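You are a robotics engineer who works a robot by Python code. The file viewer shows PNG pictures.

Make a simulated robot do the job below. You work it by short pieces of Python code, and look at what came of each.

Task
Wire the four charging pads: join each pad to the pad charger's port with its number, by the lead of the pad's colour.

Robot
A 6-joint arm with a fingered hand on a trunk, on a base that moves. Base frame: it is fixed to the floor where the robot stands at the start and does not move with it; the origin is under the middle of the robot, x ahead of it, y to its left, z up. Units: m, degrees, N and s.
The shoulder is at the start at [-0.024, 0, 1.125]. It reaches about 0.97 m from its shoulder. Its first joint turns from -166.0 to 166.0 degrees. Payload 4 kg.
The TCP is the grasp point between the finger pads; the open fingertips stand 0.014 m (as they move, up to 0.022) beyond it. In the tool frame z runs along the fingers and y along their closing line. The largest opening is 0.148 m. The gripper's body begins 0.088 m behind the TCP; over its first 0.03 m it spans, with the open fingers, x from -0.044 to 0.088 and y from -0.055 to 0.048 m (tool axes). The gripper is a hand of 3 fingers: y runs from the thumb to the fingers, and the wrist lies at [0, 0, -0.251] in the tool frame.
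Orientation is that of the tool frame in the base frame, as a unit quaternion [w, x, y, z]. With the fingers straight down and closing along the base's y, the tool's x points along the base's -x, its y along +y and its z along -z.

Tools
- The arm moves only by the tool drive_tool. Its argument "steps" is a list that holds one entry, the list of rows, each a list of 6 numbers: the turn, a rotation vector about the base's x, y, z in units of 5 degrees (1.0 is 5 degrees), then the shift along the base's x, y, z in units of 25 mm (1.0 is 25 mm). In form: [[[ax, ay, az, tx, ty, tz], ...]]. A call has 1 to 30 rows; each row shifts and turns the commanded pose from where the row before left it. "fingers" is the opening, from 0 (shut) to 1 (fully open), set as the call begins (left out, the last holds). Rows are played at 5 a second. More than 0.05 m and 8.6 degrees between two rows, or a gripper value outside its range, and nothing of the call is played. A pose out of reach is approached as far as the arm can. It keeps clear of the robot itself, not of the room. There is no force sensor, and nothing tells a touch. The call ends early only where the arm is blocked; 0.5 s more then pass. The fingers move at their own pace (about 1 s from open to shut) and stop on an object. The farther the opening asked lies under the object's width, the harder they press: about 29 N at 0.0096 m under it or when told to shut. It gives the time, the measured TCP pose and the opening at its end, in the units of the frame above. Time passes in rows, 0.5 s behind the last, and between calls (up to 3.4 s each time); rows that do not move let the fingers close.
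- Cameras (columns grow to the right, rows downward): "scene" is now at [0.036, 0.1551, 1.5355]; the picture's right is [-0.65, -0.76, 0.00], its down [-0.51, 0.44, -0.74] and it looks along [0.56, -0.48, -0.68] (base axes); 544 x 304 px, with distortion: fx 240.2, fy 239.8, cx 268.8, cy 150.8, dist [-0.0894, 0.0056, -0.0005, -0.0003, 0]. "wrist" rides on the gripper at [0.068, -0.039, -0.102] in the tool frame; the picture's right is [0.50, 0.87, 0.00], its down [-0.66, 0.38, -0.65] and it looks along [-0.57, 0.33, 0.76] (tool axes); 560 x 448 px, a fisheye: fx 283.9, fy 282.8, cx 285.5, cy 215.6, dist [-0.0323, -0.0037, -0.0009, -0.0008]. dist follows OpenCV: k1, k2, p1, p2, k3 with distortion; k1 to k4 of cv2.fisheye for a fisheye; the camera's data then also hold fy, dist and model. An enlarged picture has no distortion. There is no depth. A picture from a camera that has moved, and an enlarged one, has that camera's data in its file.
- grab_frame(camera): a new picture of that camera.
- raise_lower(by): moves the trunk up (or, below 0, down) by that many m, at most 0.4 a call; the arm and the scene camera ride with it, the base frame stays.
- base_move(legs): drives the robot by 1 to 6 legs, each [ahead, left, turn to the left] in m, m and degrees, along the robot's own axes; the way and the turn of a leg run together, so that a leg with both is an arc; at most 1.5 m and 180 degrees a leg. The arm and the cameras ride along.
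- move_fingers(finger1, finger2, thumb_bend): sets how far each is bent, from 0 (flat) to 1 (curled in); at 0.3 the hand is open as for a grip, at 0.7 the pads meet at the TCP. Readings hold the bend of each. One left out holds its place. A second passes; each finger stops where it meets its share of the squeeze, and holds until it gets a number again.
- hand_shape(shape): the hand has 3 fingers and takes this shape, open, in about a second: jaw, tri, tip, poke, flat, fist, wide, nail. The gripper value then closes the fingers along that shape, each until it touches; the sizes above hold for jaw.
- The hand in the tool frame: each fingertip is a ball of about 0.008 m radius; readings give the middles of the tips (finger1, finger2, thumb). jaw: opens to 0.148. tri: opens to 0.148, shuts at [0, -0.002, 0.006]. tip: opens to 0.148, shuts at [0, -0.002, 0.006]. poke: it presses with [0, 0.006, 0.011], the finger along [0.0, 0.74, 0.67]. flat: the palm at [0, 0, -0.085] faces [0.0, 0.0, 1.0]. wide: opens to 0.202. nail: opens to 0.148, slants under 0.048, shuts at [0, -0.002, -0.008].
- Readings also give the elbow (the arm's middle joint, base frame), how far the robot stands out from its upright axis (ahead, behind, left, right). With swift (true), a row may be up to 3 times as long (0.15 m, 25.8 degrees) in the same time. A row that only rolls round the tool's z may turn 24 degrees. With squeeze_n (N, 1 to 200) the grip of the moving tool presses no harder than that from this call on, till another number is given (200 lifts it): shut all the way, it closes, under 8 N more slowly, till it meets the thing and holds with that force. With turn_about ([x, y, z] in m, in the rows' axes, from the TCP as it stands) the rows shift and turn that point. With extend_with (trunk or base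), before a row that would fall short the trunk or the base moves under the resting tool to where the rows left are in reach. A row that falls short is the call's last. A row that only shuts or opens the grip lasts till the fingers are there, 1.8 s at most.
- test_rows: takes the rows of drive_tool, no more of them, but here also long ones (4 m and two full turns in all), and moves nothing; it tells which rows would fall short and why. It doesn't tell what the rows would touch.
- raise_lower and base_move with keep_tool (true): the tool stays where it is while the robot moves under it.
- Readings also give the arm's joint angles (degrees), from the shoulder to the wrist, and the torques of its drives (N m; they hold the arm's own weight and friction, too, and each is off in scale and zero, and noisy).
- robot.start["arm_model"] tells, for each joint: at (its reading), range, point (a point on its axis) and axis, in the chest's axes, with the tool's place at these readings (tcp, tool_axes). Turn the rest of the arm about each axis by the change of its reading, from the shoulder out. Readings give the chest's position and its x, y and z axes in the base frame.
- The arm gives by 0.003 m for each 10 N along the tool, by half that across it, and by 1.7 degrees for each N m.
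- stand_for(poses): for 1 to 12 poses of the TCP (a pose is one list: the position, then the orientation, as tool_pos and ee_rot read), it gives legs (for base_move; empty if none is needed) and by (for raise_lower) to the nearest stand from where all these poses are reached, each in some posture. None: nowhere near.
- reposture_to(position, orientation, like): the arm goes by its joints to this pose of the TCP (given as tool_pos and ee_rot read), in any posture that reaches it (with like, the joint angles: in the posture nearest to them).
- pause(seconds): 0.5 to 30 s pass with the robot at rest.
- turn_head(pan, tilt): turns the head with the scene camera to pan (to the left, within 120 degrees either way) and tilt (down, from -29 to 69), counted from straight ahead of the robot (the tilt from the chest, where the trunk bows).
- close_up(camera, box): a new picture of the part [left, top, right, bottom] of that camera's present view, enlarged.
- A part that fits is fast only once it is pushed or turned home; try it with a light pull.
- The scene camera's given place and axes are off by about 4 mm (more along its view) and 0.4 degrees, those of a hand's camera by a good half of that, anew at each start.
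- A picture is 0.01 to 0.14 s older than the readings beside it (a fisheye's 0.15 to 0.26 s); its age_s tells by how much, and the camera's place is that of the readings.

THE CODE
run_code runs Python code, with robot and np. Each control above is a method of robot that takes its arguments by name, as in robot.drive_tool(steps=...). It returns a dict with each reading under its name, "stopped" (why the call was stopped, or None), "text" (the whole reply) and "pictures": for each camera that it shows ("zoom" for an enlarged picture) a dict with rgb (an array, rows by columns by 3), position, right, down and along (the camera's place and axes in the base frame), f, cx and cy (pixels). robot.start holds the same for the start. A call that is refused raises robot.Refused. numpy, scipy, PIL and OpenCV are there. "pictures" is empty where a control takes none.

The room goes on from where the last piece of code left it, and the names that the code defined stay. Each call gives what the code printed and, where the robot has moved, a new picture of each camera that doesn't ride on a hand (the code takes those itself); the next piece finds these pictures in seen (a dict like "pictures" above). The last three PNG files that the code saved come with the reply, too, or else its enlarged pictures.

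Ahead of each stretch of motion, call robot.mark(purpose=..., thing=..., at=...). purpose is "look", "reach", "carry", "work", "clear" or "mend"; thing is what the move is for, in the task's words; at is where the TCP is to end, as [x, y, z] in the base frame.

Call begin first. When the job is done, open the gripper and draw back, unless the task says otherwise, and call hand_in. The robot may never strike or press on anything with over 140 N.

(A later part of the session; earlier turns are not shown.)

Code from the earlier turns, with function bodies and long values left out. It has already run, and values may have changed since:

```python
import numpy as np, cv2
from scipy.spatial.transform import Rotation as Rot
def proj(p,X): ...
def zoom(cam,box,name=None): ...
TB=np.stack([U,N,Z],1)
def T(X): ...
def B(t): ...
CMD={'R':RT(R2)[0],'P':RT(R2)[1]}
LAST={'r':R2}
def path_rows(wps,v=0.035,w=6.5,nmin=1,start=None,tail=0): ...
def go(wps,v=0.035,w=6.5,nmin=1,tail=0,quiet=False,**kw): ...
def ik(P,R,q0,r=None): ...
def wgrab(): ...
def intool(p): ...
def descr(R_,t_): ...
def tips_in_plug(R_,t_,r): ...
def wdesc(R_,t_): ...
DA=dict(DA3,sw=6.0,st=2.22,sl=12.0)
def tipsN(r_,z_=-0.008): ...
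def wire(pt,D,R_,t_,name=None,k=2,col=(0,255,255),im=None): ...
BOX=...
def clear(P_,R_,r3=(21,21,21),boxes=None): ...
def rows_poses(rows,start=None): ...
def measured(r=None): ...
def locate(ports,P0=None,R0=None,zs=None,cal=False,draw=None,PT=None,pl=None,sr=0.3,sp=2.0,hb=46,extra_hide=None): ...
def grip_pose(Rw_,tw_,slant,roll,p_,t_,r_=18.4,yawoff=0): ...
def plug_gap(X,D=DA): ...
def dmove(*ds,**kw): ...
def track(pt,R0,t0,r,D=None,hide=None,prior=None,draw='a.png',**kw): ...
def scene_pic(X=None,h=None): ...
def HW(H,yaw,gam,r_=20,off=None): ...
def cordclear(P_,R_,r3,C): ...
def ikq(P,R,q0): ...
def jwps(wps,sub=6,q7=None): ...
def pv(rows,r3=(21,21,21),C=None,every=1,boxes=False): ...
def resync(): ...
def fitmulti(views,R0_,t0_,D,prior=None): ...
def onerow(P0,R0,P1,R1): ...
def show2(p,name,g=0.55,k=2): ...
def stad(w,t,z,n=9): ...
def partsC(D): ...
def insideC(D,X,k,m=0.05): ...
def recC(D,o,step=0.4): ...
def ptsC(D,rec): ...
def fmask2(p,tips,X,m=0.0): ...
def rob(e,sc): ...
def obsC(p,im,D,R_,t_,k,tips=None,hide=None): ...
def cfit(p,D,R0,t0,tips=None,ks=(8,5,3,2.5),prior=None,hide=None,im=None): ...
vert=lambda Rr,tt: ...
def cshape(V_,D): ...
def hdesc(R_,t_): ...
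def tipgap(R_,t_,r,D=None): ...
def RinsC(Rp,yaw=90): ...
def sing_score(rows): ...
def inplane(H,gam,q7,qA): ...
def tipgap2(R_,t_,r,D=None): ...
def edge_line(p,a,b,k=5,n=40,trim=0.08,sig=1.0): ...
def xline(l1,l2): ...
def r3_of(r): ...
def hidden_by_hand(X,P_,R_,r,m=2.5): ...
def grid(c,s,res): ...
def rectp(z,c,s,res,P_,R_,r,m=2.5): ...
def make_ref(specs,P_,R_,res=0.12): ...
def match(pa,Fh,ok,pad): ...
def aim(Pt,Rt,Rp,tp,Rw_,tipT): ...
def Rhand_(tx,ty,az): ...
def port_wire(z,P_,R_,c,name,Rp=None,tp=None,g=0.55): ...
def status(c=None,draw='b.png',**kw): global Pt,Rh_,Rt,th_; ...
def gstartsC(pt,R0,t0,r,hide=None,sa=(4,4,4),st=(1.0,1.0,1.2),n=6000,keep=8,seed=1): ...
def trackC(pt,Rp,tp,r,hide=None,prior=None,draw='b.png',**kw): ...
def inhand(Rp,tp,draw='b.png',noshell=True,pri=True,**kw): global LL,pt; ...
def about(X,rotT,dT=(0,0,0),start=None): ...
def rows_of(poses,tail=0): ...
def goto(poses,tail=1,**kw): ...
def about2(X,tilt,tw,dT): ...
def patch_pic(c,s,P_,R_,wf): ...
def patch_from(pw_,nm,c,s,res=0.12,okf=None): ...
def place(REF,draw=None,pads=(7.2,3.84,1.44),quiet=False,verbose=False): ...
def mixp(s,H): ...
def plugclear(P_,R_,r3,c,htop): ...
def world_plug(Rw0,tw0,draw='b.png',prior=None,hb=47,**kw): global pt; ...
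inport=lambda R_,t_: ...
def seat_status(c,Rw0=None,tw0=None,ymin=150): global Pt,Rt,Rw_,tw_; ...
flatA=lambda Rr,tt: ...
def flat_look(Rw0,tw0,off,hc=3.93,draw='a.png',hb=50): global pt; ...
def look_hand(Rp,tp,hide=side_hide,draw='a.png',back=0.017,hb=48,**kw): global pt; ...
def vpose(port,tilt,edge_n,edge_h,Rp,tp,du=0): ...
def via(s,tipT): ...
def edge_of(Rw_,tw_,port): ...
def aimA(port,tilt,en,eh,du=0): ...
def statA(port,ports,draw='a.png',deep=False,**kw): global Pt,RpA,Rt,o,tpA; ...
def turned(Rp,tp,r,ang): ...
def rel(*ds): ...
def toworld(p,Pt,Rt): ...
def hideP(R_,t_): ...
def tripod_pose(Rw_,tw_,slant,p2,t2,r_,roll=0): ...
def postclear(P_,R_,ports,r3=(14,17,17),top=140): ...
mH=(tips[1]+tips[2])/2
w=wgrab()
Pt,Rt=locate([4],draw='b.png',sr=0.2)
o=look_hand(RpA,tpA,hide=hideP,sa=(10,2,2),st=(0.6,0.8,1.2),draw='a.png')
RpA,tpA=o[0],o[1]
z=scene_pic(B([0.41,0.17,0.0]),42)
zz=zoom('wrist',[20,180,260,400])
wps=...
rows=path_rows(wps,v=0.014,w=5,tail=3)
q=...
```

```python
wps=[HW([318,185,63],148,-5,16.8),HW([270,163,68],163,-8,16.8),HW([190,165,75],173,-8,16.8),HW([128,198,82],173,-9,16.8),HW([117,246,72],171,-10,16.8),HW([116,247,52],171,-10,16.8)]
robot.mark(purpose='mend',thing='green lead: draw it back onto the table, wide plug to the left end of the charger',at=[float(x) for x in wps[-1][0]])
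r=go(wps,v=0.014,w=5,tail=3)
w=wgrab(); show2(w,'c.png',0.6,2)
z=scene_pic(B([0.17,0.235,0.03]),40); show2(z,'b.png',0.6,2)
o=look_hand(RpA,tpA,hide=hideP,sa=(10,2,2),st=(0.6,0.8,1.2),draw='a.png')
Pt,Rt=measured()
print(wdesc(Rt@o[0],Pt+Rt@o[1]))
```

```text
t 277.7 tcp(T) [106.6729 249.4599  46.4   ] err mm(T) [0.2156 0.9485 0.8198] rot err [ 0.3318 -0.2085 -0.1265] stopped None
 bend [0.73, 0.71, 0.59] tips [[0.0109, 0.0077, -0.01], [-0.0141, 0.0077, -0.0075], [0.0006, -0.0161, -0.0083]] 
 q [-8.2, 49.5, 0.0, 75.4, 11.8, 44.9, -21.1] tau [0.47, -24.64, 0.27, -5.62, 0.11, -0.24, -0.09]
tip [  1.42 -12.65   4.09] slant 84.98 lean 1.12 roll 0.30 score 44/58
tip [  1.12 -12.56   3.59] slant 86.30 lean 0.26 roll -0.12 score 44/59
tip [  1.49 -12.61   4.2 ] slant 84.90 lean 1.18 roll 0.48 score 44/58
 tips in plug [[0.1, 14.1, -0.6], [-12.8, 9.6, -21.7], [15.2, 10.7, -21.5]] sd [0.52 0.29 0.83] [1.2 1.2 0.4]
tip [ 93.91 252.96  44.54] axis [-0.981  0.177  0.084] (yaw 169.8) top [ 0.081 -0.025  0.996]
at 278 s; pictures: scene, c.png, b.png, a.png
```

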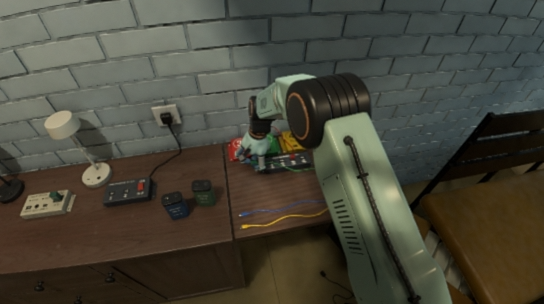

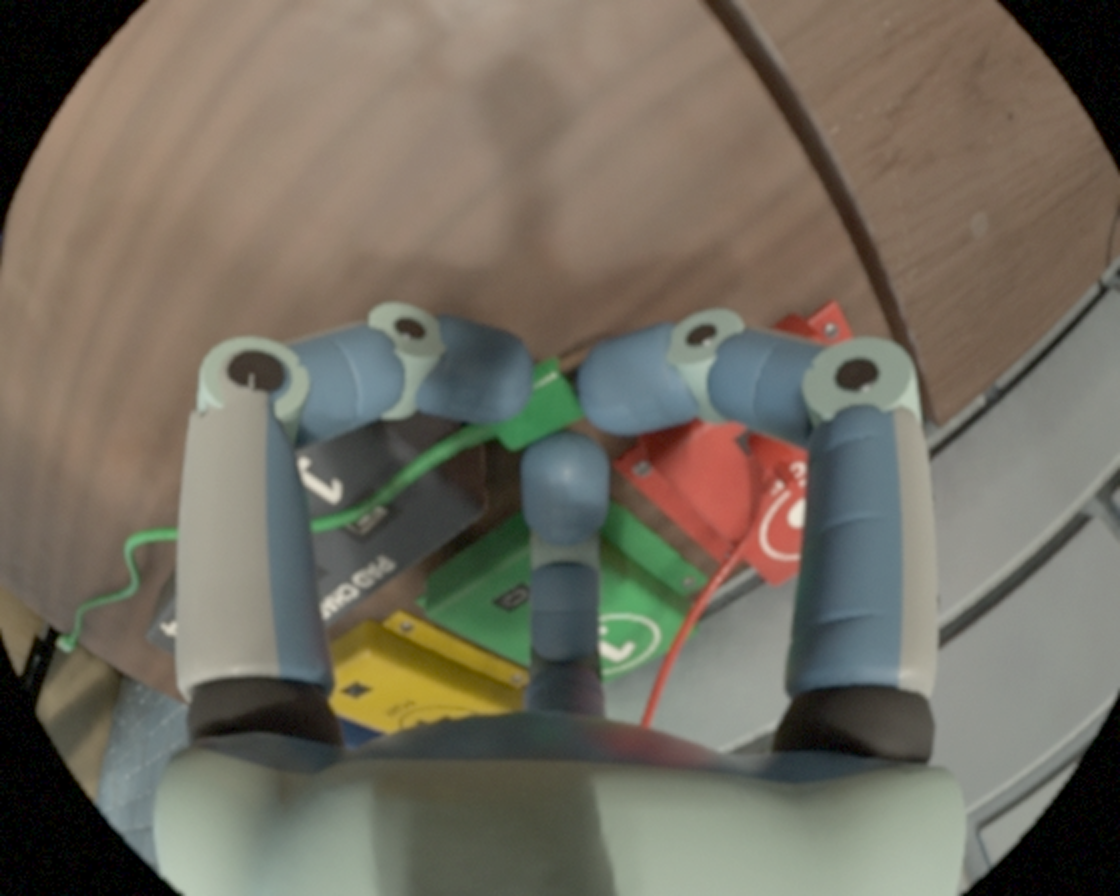

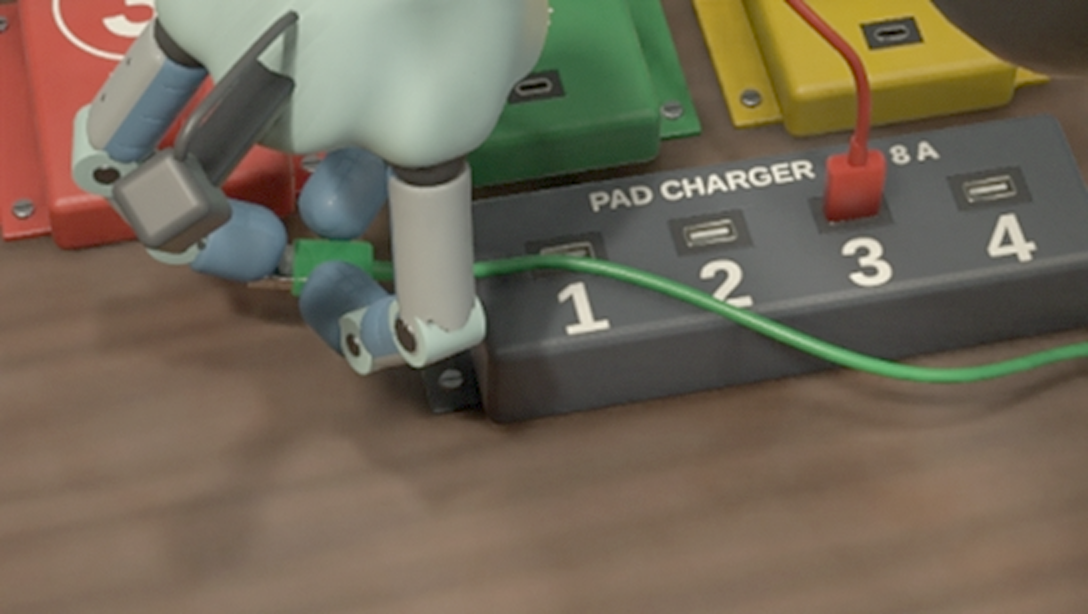

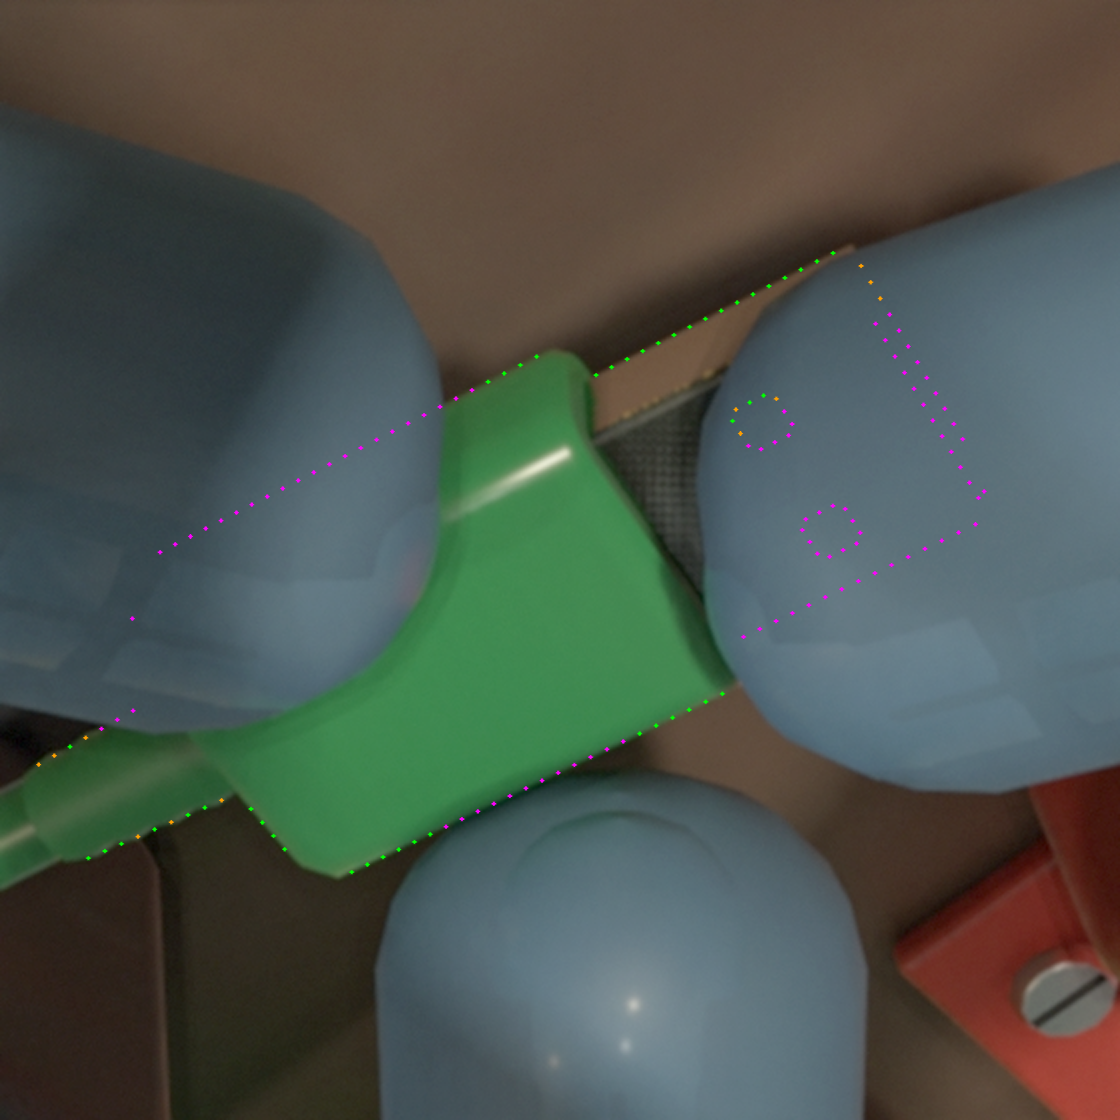

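```python
RpA,tpA=o[0],o[1]
wps=[HW([118,247,27],172,-15,16.8)]
print(clear(*wps[-1],(14,17,17)))
robot.mark(purpose='carry',thing='green lead, wide plug: set it down nose first beside the charger for a firm grip',at=[float(x) for x in wps[-1][0]])
r=go(wps,v=0.007,w=5,tail=3)
w=wgrab(); show2(w,'c.png',0.6,2)
z=scene_pic(B([0.135,0.235,0.02]),20); 
R1,t1=turned(RpA,tpA,r,30)
o=look_hand(R1,t1,hide=hideP,sa=(14,2,2),st=(0.6,0.8,1.5),draw='a.png')
Pt,Rt=measured()
print(wdesc(Rt@o[0],Pt+Rt@o[1])); wire(z,DA,Rt@o[0],Pt+Rt@o[1],'b.png');
```

```text
{'charger': (10.3, 24), 'table': 18.4}
t 279.4 tcp(T) [109.3347 249.6463  22.2   ] err mm(T) [1.42   1.2289 0.7533] rot err [ 0.0327 -0.2116 -0.1853] stopped None
 bend [0.73, 0.71, 0.59] tips [[0.0109, 0.0077, -0.01], [-0.0141, 0.0077, -0.0075], [0.0006, -0.0161, -0.0083]] 
 q [-6.1, 51.8, 0.0, 76.0, 20.1, 42.6, -30.7] tau [0.9, -24.5, 0.4, -5.62, 0.13, -0.21, -0.05]
tip [ 0.68 -5.11 17.49] slant 44.71 lean 0.90 roll 0.10 score 87/115
tip [ 0.68 -5.11 17.48] slant 44.67 lean 0.92 roll 0.05 score 87/115
tip [ 0.68 -5.1  17.48] slant 44.66 lean 0.93 roll 0.05 score 87/115
 tips in plug [[-0.8, 25.1, -13.8], [-13.5, 8.0, -27.0], [14.5, 9.2, -27.5]] sd [0.13 0.08 0.21] [0.4 0.6 0.5]
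tip [100.12 251.68   6.6 ] axis [-0.85   0.139 -0.507] (yaw 170.7) top [-0.503  0.07   0.862]
at 279 s; pictures: scene, c.png, a.png, b.png
```

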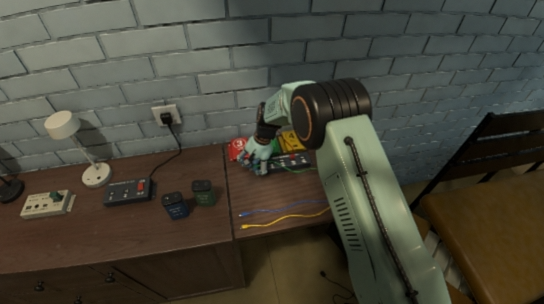

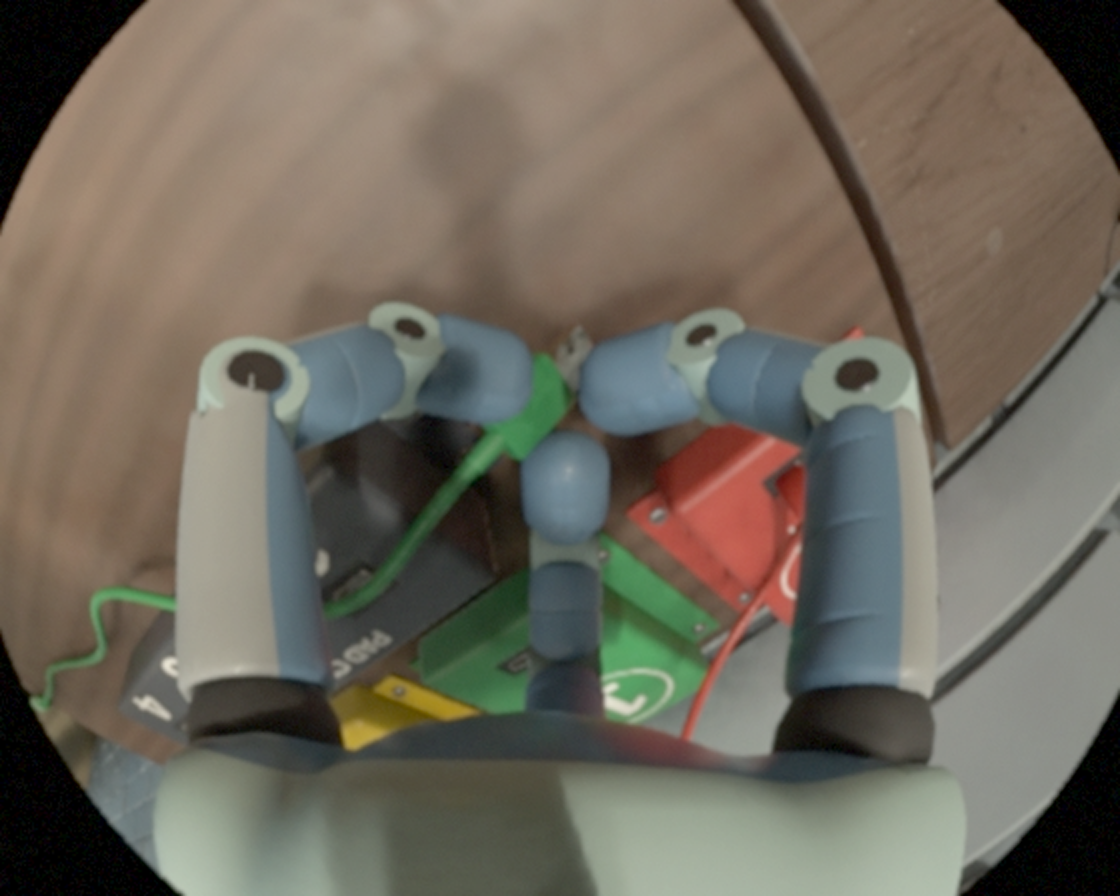

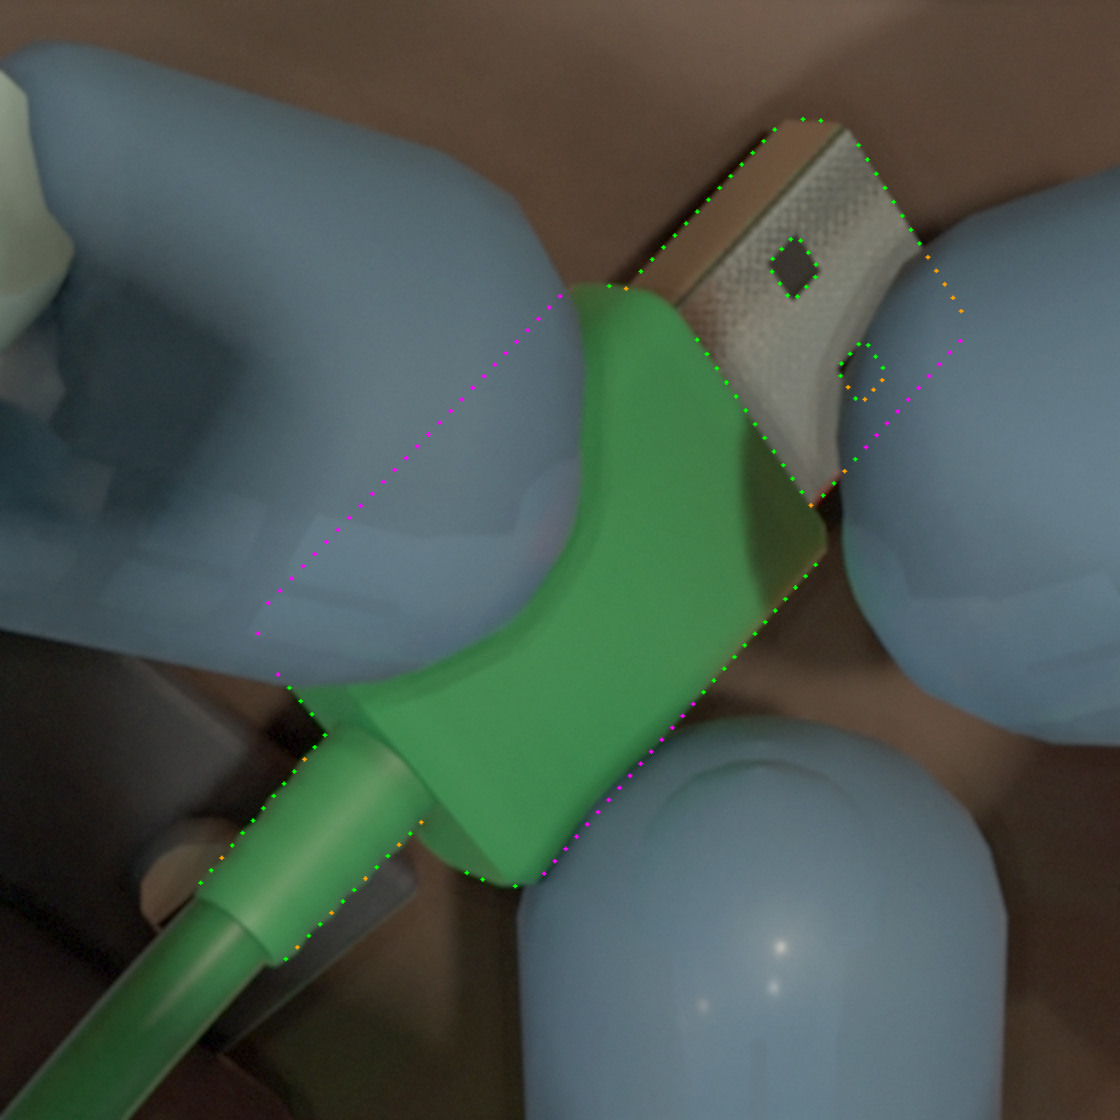

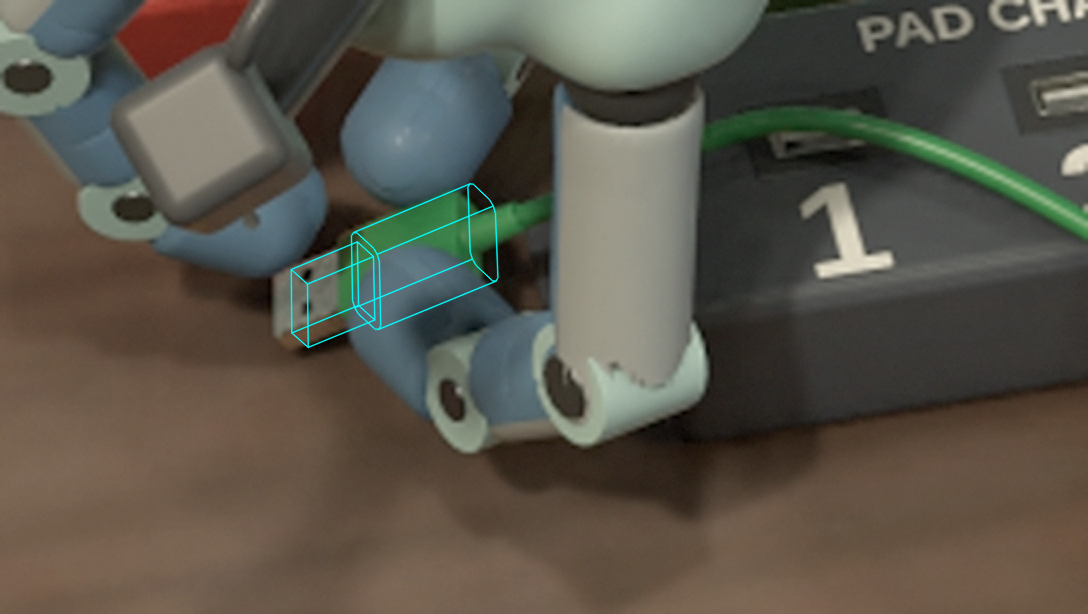

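```python
RpA,tpA=o[0],o[1]
r=dmove([-0.3,0,-2.2],[-0.2,0,-1.6])
robot.mark(purpose='reach',thing='green lead, wide plug',at=[float(x) for x in CMD['P']+TB@np.array([8,0,-10])/1000])
r=dmove([0,0,0],tail=3,fingers=0.185,squeeze_n=6)
z=scene_pic(B([0.135,0.235,0.02]),20); 
R1,t1=RpA,tpA+Rt.T@np.array([0,0,-0.0005])
o=look_hand(R1,t1,hide=None,sa=(8,5,5),st=(1.5,1.5,2),draw='a.png')
Pt,Rt=measured()
print(wdesc(Rt@o[0],Pt+Rt@o[1])); wire(z,DA,Rt@o[0],Pt+Rt@o[1],'b.png');
```

```text
t 280.1 tcp(T) [107.1352 248.9738  18.1   ] err mm(T) [-0.2795  0.5564  0.4533] rot err [ 0.0327 -0.2116 -0.1853] stopped None
 bend [0.73, 0.71, 0.59] tips [[0.0109, 0.0077, -0.01], [-0.0141, 0.0077, -0.0075], [0.0006, -0.0161, -0.0083]] 
 q [-6.2, 52.2, 0.0, 76.0, 20.2, 42.3, -30.8] tau [1.37, -24.55, 0.62, -4.97, 0.13, -0.26, -0.14]
t 281.7 tcp(T) [107.1352 248.9738  18.1   ] err mm(T) [-0.2795  0.5564  0.4533] rot err [ 0.0327 -0.2116 -0.1853] stopped None
 bend [0.68, 0.68, 0.56] tips [[0.0179, 0.0111, -0.008], [-0.0189, 0.0103, -0.0081], [0.0007, -0.0215, -0.008]] 
 q [-6.2, 52.2, 0.0, 76.0, 20.3, 42.3, -30.8] tau [0.99, -24.27, 0.38, -5.58, 0.14, -0.25, -0.06]
tip [ 7.83 -5.89 16.02] slant 44.20 lean 8.20 roll 21.72 score 131/162
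tip [ 8.55 -5.8  17.16] slant 42.53 lean 9.16 roll 7.73 score 92/162
tip [ 8.53 -5.81 17.12] slant 42.61 lean 9.11 roll 7.74 score 91/162
 tips in plug [[-4.5, 27.9, -7.6], [-15.3, -1.2, -27.4], [18.9, 13.2, -31.9]] sd [0.11 0.07 0.17] [0.4 0.5 0.5]
tip [ 98.56 258.13   4.13] axis [-0.819  0.263 -0.51 ] (yaw 162.2) top [-0.571 -0.289  0.769]
at 282 s; pictures: scene, a.png, b.png
```

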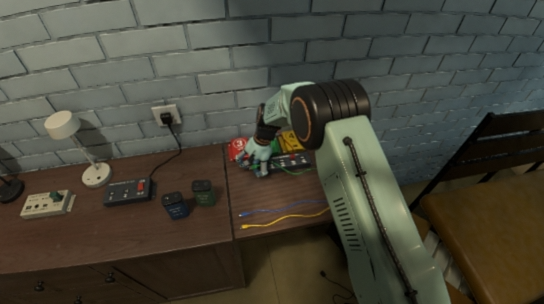

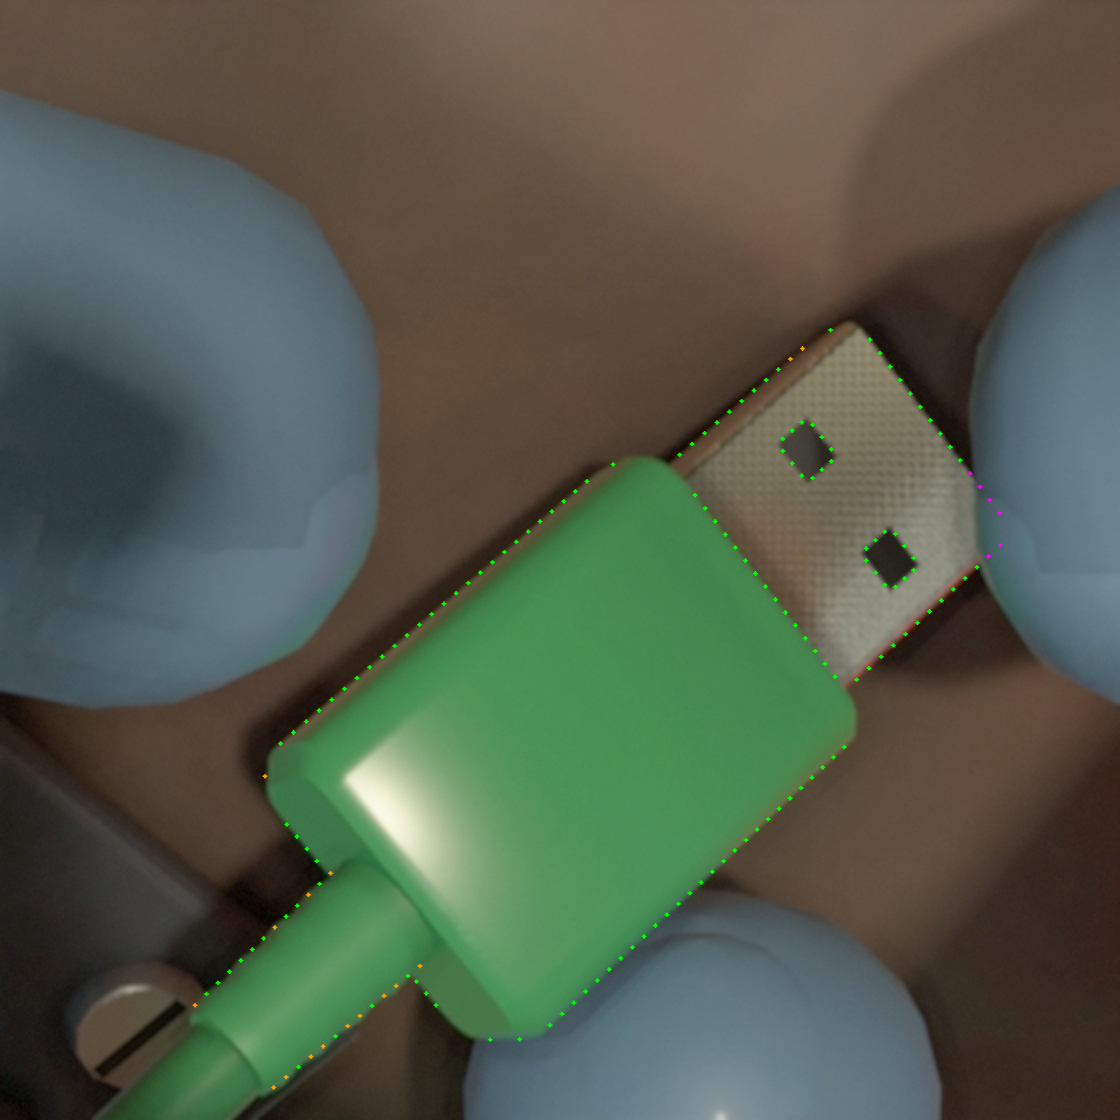

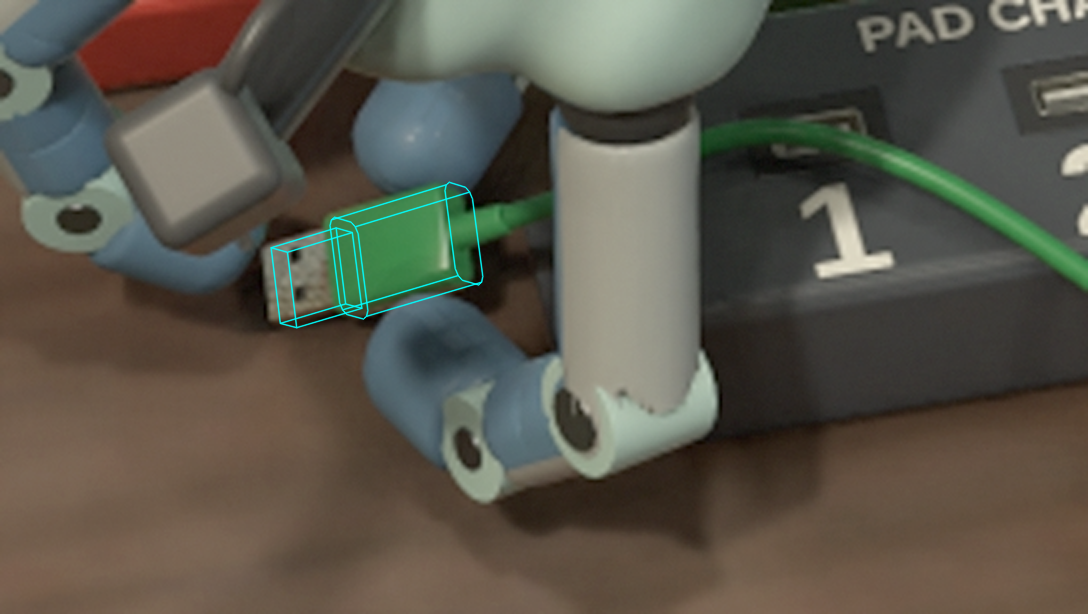

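```python
Rw,tw=Rt@o[0],Pt+Rt@o[1]; off=Pt-CMD['P']; qn=np.array(LAST['r']['joint angles'])
def gp(slant,roll,p_,t_,r_,s_=0,yawoff=0):
    P_,R_=grip_pose(Rw,tw,slant,roll,p_,t_,r_,yawoff); return P_+Rw[:,0]*s_/1000,R_
for slant,roll,p_,t_ in ((40,5,-28,-3),(32,6,-28,-3),(32,0,-28,-2),(32,10,-28,-4.5),(25,8,-27.5,-4)):
    P_,R_=gp(slant,roll,p_,t_,18.0,2.0)
    print(slant,roll,(((P_+tipsN(0.0215)@R_.T)-tw)@Rw*1000).round(1).tolist(),clear(P_,R_,(21.5,)*3),clear(P_,R_,(10,18,18)),ik(P_,R_,qn)[0],postclear(P_,R_,[3]))
    print('    wrist',(T(P_-R_[:,2]*0.251)*1000).round())
```

```text
40 5 [[-0.0, 20.3, -8.4], [-16.4, -6.0, -29.1], [20.7, -2.7, -29.1]] {'charger': (7.3, 24), 'pad1': (10.9, 24), 'flangeL': (0.3, 43), 'table': -2.7} {'charger': (7.1, 24), 'pad1': (13.8, 24), 'flangeL': (-0.5, 43), 'table': -1.2} [ -6.   47.1   0.   94.1  52.9  15.9 -70.4] {3: (87, 84)}
    wrist [179. 169. 238.]
32 6 [[-0.7, 22.7, -11.8], [-16.4, -6.4, -28.9], [20.7, -2.5, -28.9]] {'charger': (7.1, 24), 'pad1': (8.9, 24), 'flangeL': (-0.7, 43), 'table': -4.1} {'charger': (6.5, 26), 'pad1': (12.0, 24), 'flangeL': (-1.7, 43), 'table': -2.5} [ -2.6  48.2   0.   93.7  69.1  23.9 -87.9] {3: (77, 72)}
    wrist [211. 171. 228.]
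32 0 [[2.0, 23.9, -11.8], [-16.6, -3.5, -28.9], [20.6, -3.5, -28.9]] {'charger': (7.9, 43), 'pad1': (12.5, 24), 'flangeL': (-2.7, 43), 'table': -6.2} {'charger': (7.9, 46), 'flangeL': (-3.9, 43), 'table': -4.3} [  -2.8   47.5    0.    96.6   82.    21.9 -105.6] {3: (81, 75)}
    wrist [210. 157. 224.]
32 10 [[-2.5, 21.0, -11.8], [-16.1, -9.2, -28.9], [20.6, -2.7, -28.9]] {'charger': (6.0, 24), 'pad1': (6.3, 24), 'flangeL': (0.1, 43), 'table': -3.3} {'charger': (5.1, 27), 'pad1': (9.6, 24), 'flangeL': (-0.9, 43), 'table': -1.8} [ -2.3  48.9   0.   91.5  62.1  25.9 -77.8] {3: (74, 70)}
    wrist [214. 180. 229.]
25 8 [[-1.8, 23.4, -14.6], [-16.2, -8.2, -28.2], [20.7, -3.0, -28.2]] {'charger': (7.0, 24), 'pad1': (6.2, 24), 'flangeL': (-1.5, 43), 'table': -5.9} {'charger': (5.1, 27), 'pad1': (9.6, 24), 'flangeL': (-2.8, 43), 'table': -4.2} [  0.3  50.2   0.   92.   74.   32.  -92.9] {3: (66, 62)}
    wrist [239. 176. 215.]
at 282 s; pictures: none, as the robot has not moved
```

```python
for slant,roll,p_,t_,s_ in ((38,15,-28,-2.5,2),(38,20,-28,-3,1.5),(32,20,-28,-3,1.5),(38,24,-28,-4,1),(32,24,-28,-4,1)):
    P_,R_=gp(slant,roll,p_,t_,18.0,s_)
    X=((P_+tipsN(0.0215)@R_.T)-tw)@Rw*1000
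    print(slant,roll,X.round(1).tolist(),(plug_gap(X)-8.5).round(1),clear(P_,R_,(21.5,)*3),clear(P_,R_,(10,17,17)),ik(P_,R_,qn)[0])
    print('    wrist',(T(P_-R_[:,2]*0.251)*1000).round())
```

```text
38 15 [[-4.2, 20.7, -9.2], [-15.6, -8.7, -29.1], [20.3, 1.0, -29.1]] [8.5 1.5 4.1] {'charger': (5.2, 24), 'pad1': (7.2, 24), 'flangeL': (5.5, 43), 'table': 2.3} {'charger': (4.7, 27), 'pad1': (11.4, 24), 'flangeL': (4.8, 43), 'table': 3.8} [ -4.5  48.9   0.   88.2  41.3  25.8 -52. ]
    wrist [191. 194. 242.]
38 20 [[-6.7, 19.6, -9.2], [-15.5, -10.7, -29.1], [19.5, 2.1, -29.1]] [7.4 2.7 3.2] {'charger': (4.3, 24), 'pad1': (5.6, 24), 'flangeL': (7.2, 19), 'table': 4.4} {'charger': (3.7, 24), 'pad1': (9.7, 24), 'flangeL': (6.9, 43), 'table': 5.6} [ -4.1  50.1   0.   84.8  36.9  30.6 -43.9]
    wrist [194. 208. 244.]
32 20 [[-7.3, 21.3, -11.8], [-15.5, -10.8, -28.9], [19.5, 2.0, -28.9]] [9.  2.7 3.3] {'charger': (4.1, 24), 'pad1': (5.2, 24), 'flangeL': (6.3, 43), 'table': 3.2} {'charger': (3.2, 27), 'pad1': (9.3, 24), 'flangeL': (5.7, 43), 'table': 4.6} [ -1.8  50.6   0.   86.   49.7  32.6 -57.4]
    wrist [217. 203. 235.]
38 24 [[-8.8, 18.0, -9.2], [-15.4, -12.8, -29.1], [18.6, 2.3, -29.1]] [6.1 4.2 2.3] {'charger': (3.6, 24), 'pad1': (4.5, 24), 'flangeL': (5.3, 19), 'table': 4.9} {'charger': (2.8, 24), 'pad1': (8.4, 24), 'flangeL': (6.7, 20), 'table': 5.9} [ -3.7  51.4   0.   81.8  34.5  34.6 -38.5]
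    wrist [198. 220. 244.]
32 24 [[-9.5, 19.6, -11.8], [-15.4, -12.9, -28.9], [18.6, 2.2, -28.9]] [7.6 4.2 2.4] {'charger': (3.4, 24), 'pad1': (4.4, 24), 'flangeL': (5.3, 19), 'table': 4.8} {'charger': (2.4, 24), 'pad1': (8.1, 27), 'flangeL': (6.3, 20), 'table': 6.0} [ -1.5  51.6   0.   83.4  46.5  35.7 -50.9]
    wrist [221. 213. 235.]
at 282 s; pictures: none, as the robot has not moved
```

```python
P_,R_=gp(38,15,-28,-3,18.0,1.3)
dR=Rt@CMD['R'].T
wps=[(P_-off,dR.T@R_)]
robot.mark(purpose='reach',thing='green lead, wide plug',at=[float(x) for x in P_])
r=go(wps,v=0.004,w=4,tail=3)
Pt,Rt=measured()
z=scene_pic(B([0.135,0.235,0.02]),20); 
o=look_hand(Rt.T@Rw,Rt.T@(tw-Pt),hide=None,sa=(5,5,8),st=(1.5,1.5,2),draw='a.png')
print(wdesc(Rt@o[0],Pt+Rt@o[1])); wire(z,DA,Rt@o[0],Pt+Rt@o[1],'b.png'); print(clear(Pt,Rt,(21.5,)*3))
```

```text
t 283.4 tcp(T) [112.7768 254.4631   9.9   ] err mm(T) [ 0.2208  1.5506 -1.0246] rot err [-0.2643 -0.401  -0.2866] stopped None
 bend [0.68, 0.68, 0.56] tips [[0.0179, 0.0111, -0.008], [-0.0189, 0.0103, -0.0081], [0.0007, -0.0215, -0.008]] 
 q [-4.6, 49.1, 0.0, 87.4, 39.9, 26.2, -50.4] tau [1.16, -23.41, 0.25, -5.35, 0.07, -0.21, -0.07]
tip [  8.66 -13.3    8.52] slant 39.73 lean 9.08 roll 19.73 score 94/120
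tip [  8.66 -13.3    8.51] slant 39.74 lean 9.07 roll 19.71 score 94/120
tip [  8.63 -13.33   8.5 ] slant 39.85 lean 8.97 roll 19.56 score 95/121
 tips in plug [[0.7, 17.8, -8.9], [-10.5, -12.5, -26.6], [24.1, 0.7, -31.7]] sd [0.23 0.07 0.16] [0.5 1.1 0.7]
tip [ 99.52 266.52   8.12] axis [-0.791  0.409 -0.455] (yaw 152.6) top [-0.596 -0.348  0.723]
{'charger': (6.1, 24), 'pad1': (4.8, 24), 'flangeL': (3.2, 43), 'table': 1.0}
at 283 s; pictures: scene, a.png, b.png
```

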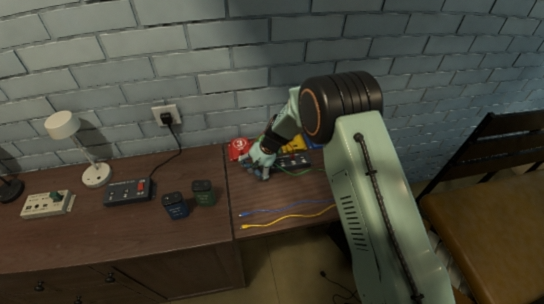

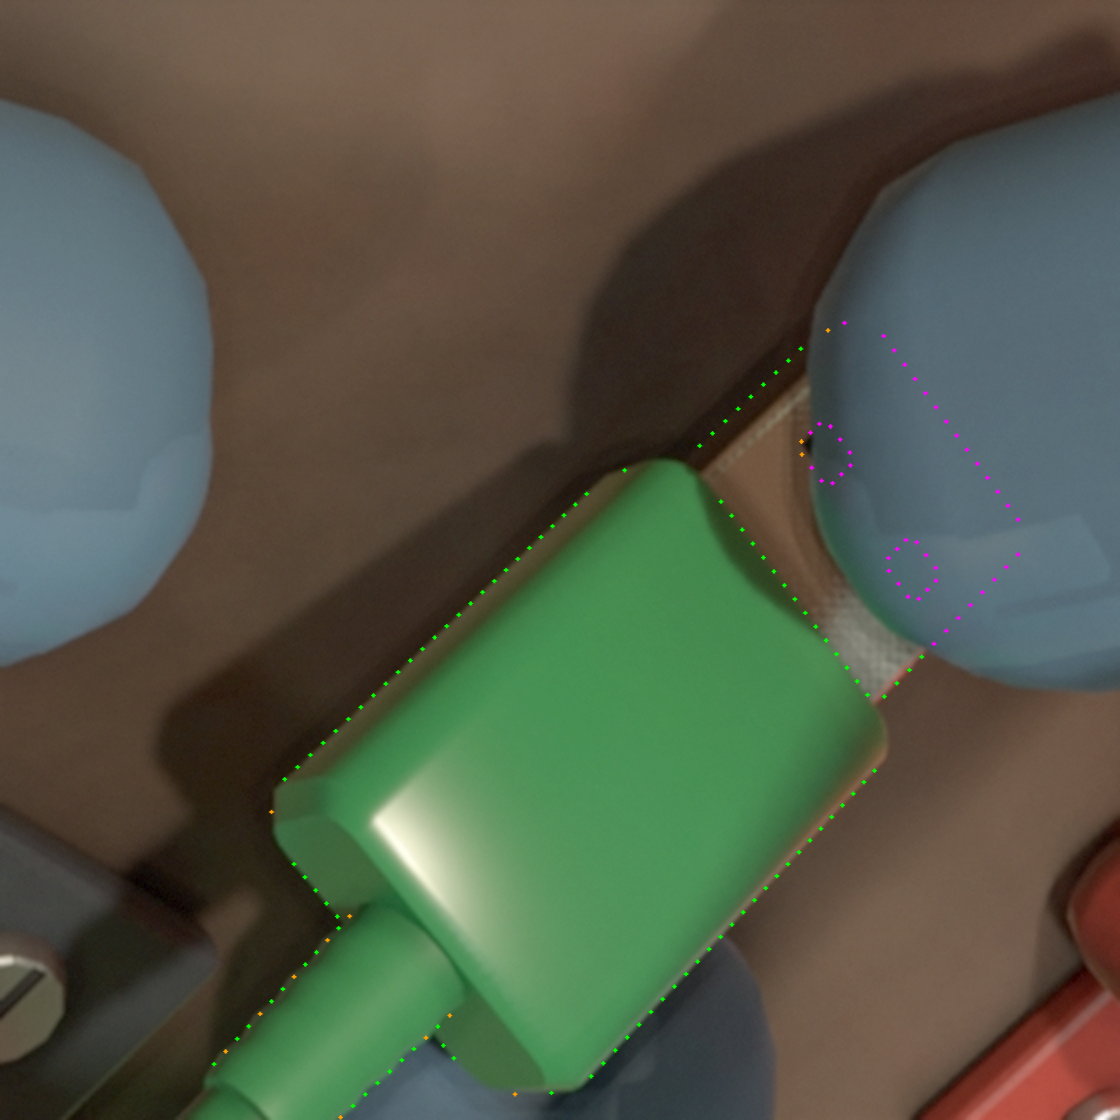

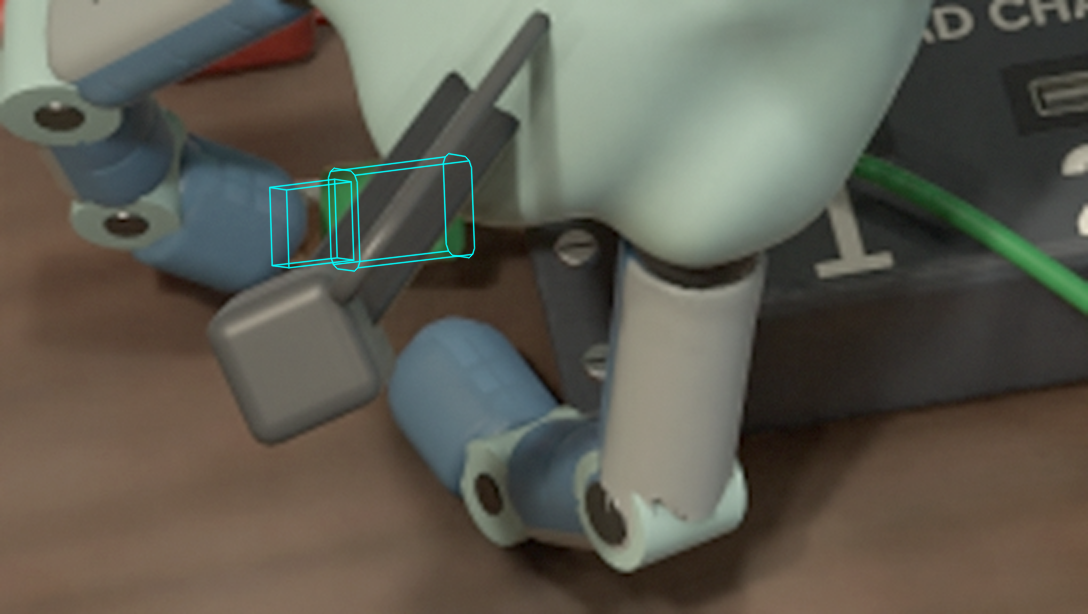

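```python
RpA,tpA=o[0],o[1]
r=dmove([0,0,0],tail=4,fingers=0.02,squeeze_n=6)
Pt,Rt=measured()
tips=np.array(r['fingertips']); print(np.hypot(tips[:,0],tips[:,1])*1000)
q=proj(intool(wgrab()),np.array([0,0,-0.003]))[0]; pt=intool(zoom('wrist',[q[0]-48,q[1]-48,q[0]+48,q[1]+48])); show2(pt,'b.png',0.7,2)
z=scene_pic(B([0.135,0.235,0.02]),20); show2(z,'c.png',0.7,2)
```

```text
t 285.6 tcp(T) [112.6227 254.6251   9.8   ] err mm(T) [ 0.0667  1.7126 -1.1246] rot err [-0.2883 -0.5214 -0.1317] stopped None
 bend [0.73, 0.73, 0.61] tips [[0.0097, 0.0044, -0.0092], [-0.0107, 0.0053, -0.0094], [0.0001, -0.012, -0.009]] 
 q [-4.6, 49.1, 0.0, 87.4, 39.8, 26.3, -50.4] tau [0.72, -23.1, 0.52, -4.64, 0.16, -0.17, -0.13]
[10.6513 11.9407 12.0004]
at 286 s; pictures: scene, b.png, c.png
```

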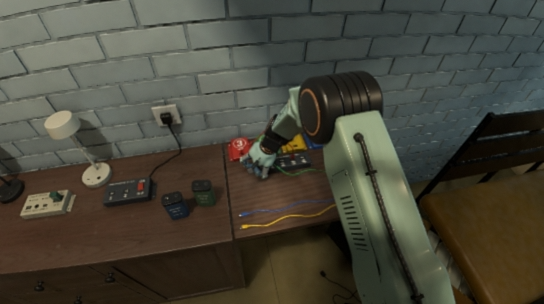

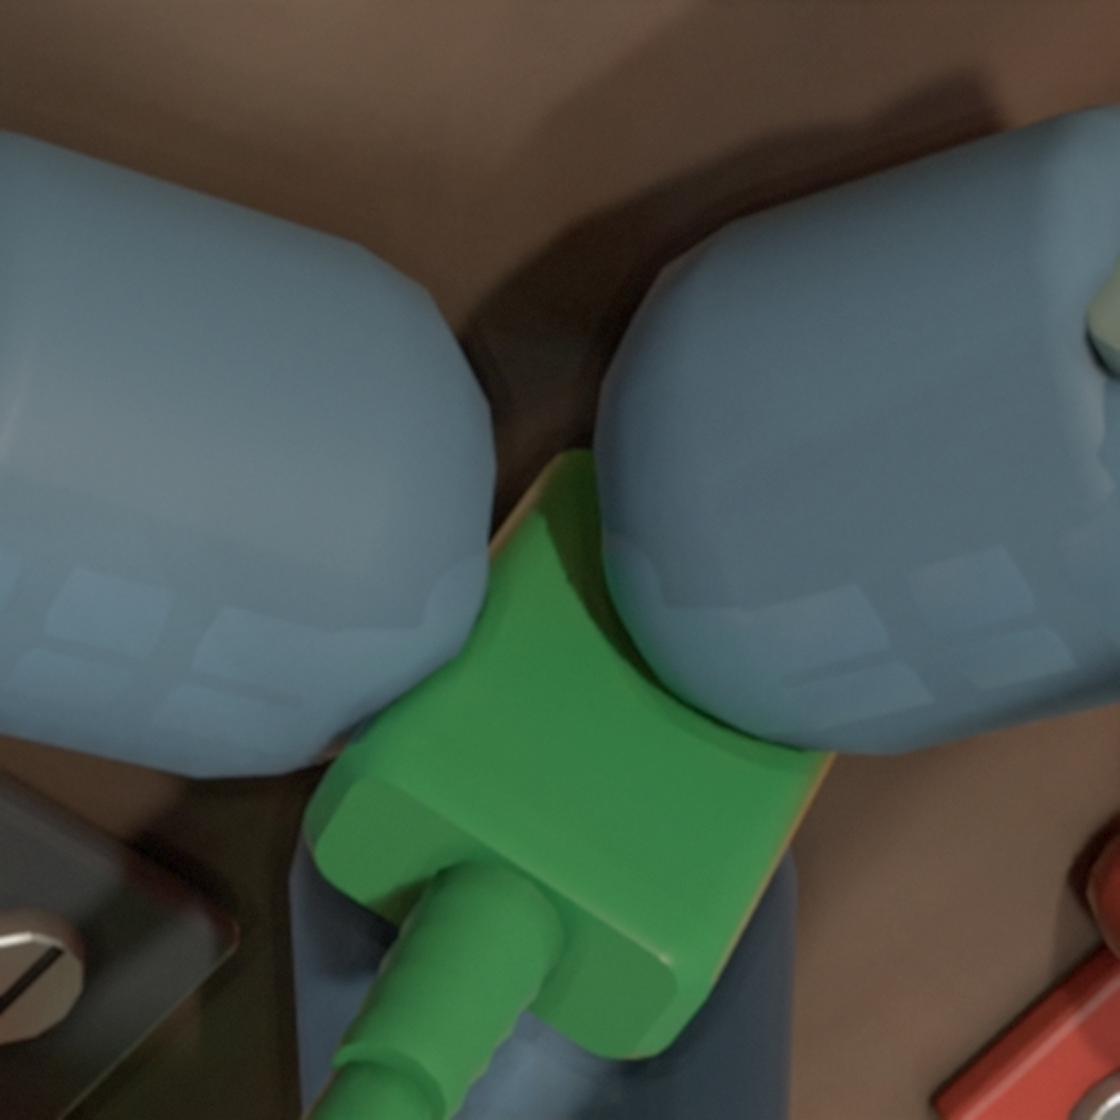

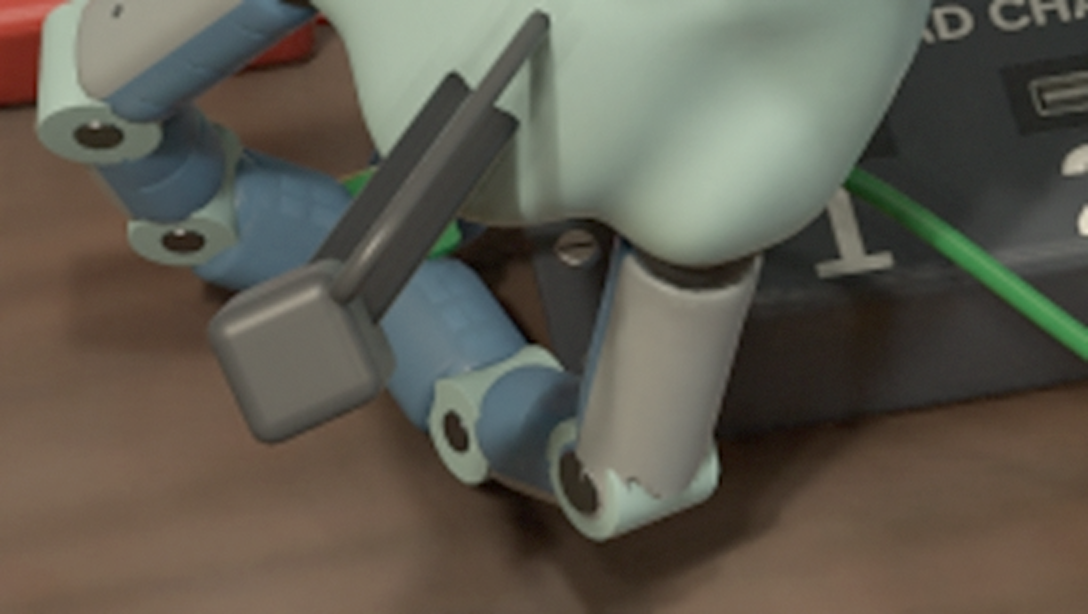

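```python
ob={'body':[(562,452),(582,450),(540,480),(492,543),(347,742),(305,820),(314,862),(335,890),(388,921),(545,1022),(600,1053),(645,1057),(675,1035),(710,990),(790,838),(834,757)],'rel':[(420,897),(385,968),(338,1056),(515,1020),(490,1050),(450,1102)]}
R0=Rot.from_rotvec(RpA[:,2]*np.radians(10)).as_matrix()@RpA
R1,t1,s=fitmulti([(pt,ob)],R0,tpA+np.array([-0.003,0,0.0]),DA); print(s.fun.round(1)); print(descr(R1,t1))
o=track(pt,R1,t1,r,sa=(3,3,3),st=(0.5,0.5,0.8),draw='a.png')
print(wdesc(Rt@o[0],Pt+Rt@o[1])); print((plug_gap(tips_in_plug(o[0],o[1],r))).round(1)); wire(pt,DA,o[0],o[1],'b.png');
```

```text
[ 0.5 -0.3 -0.4  0.3  0.6 -0.2 -0.5  0.5 -0.1  0.7 -0.  -0.4 -0.   0.9
  0.1  0.1  0.3 -1.4 -2.4 -0.  -1.3 -2.4]
tip [ 7.76 -7.2  10.61] slant 19.33 lean 11.20 roll 38.64
tip [ 7.2  -7.06  9.54] slant 17.74 lean 12.19 roll 36.90 score 42/59
tip [ 7.2  -7.07  9.53] slant 17.76 lean 12.18 roll 36.89 score 42/59
tip [ 7.2  -7.07  9.53] slant 17.76 lean 12.18 roll 36.88 score 42/59
 tips in plug [[-1.8, 10.0, -18.1], [-1.5, -10.2, -21.1], [14.2, 2.3, -24.8]] sd [1.17 0.16 0.26] [0.4 2.5 1.2]
tip [104.53 264.66   4.65] axis [-0.524  0.454 -0.721] (yaw 139.1) top [-0.822 -0.49   0.289]
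[6.  6.3 6.4]
at 286 s; pictures: a.png, b.png
```

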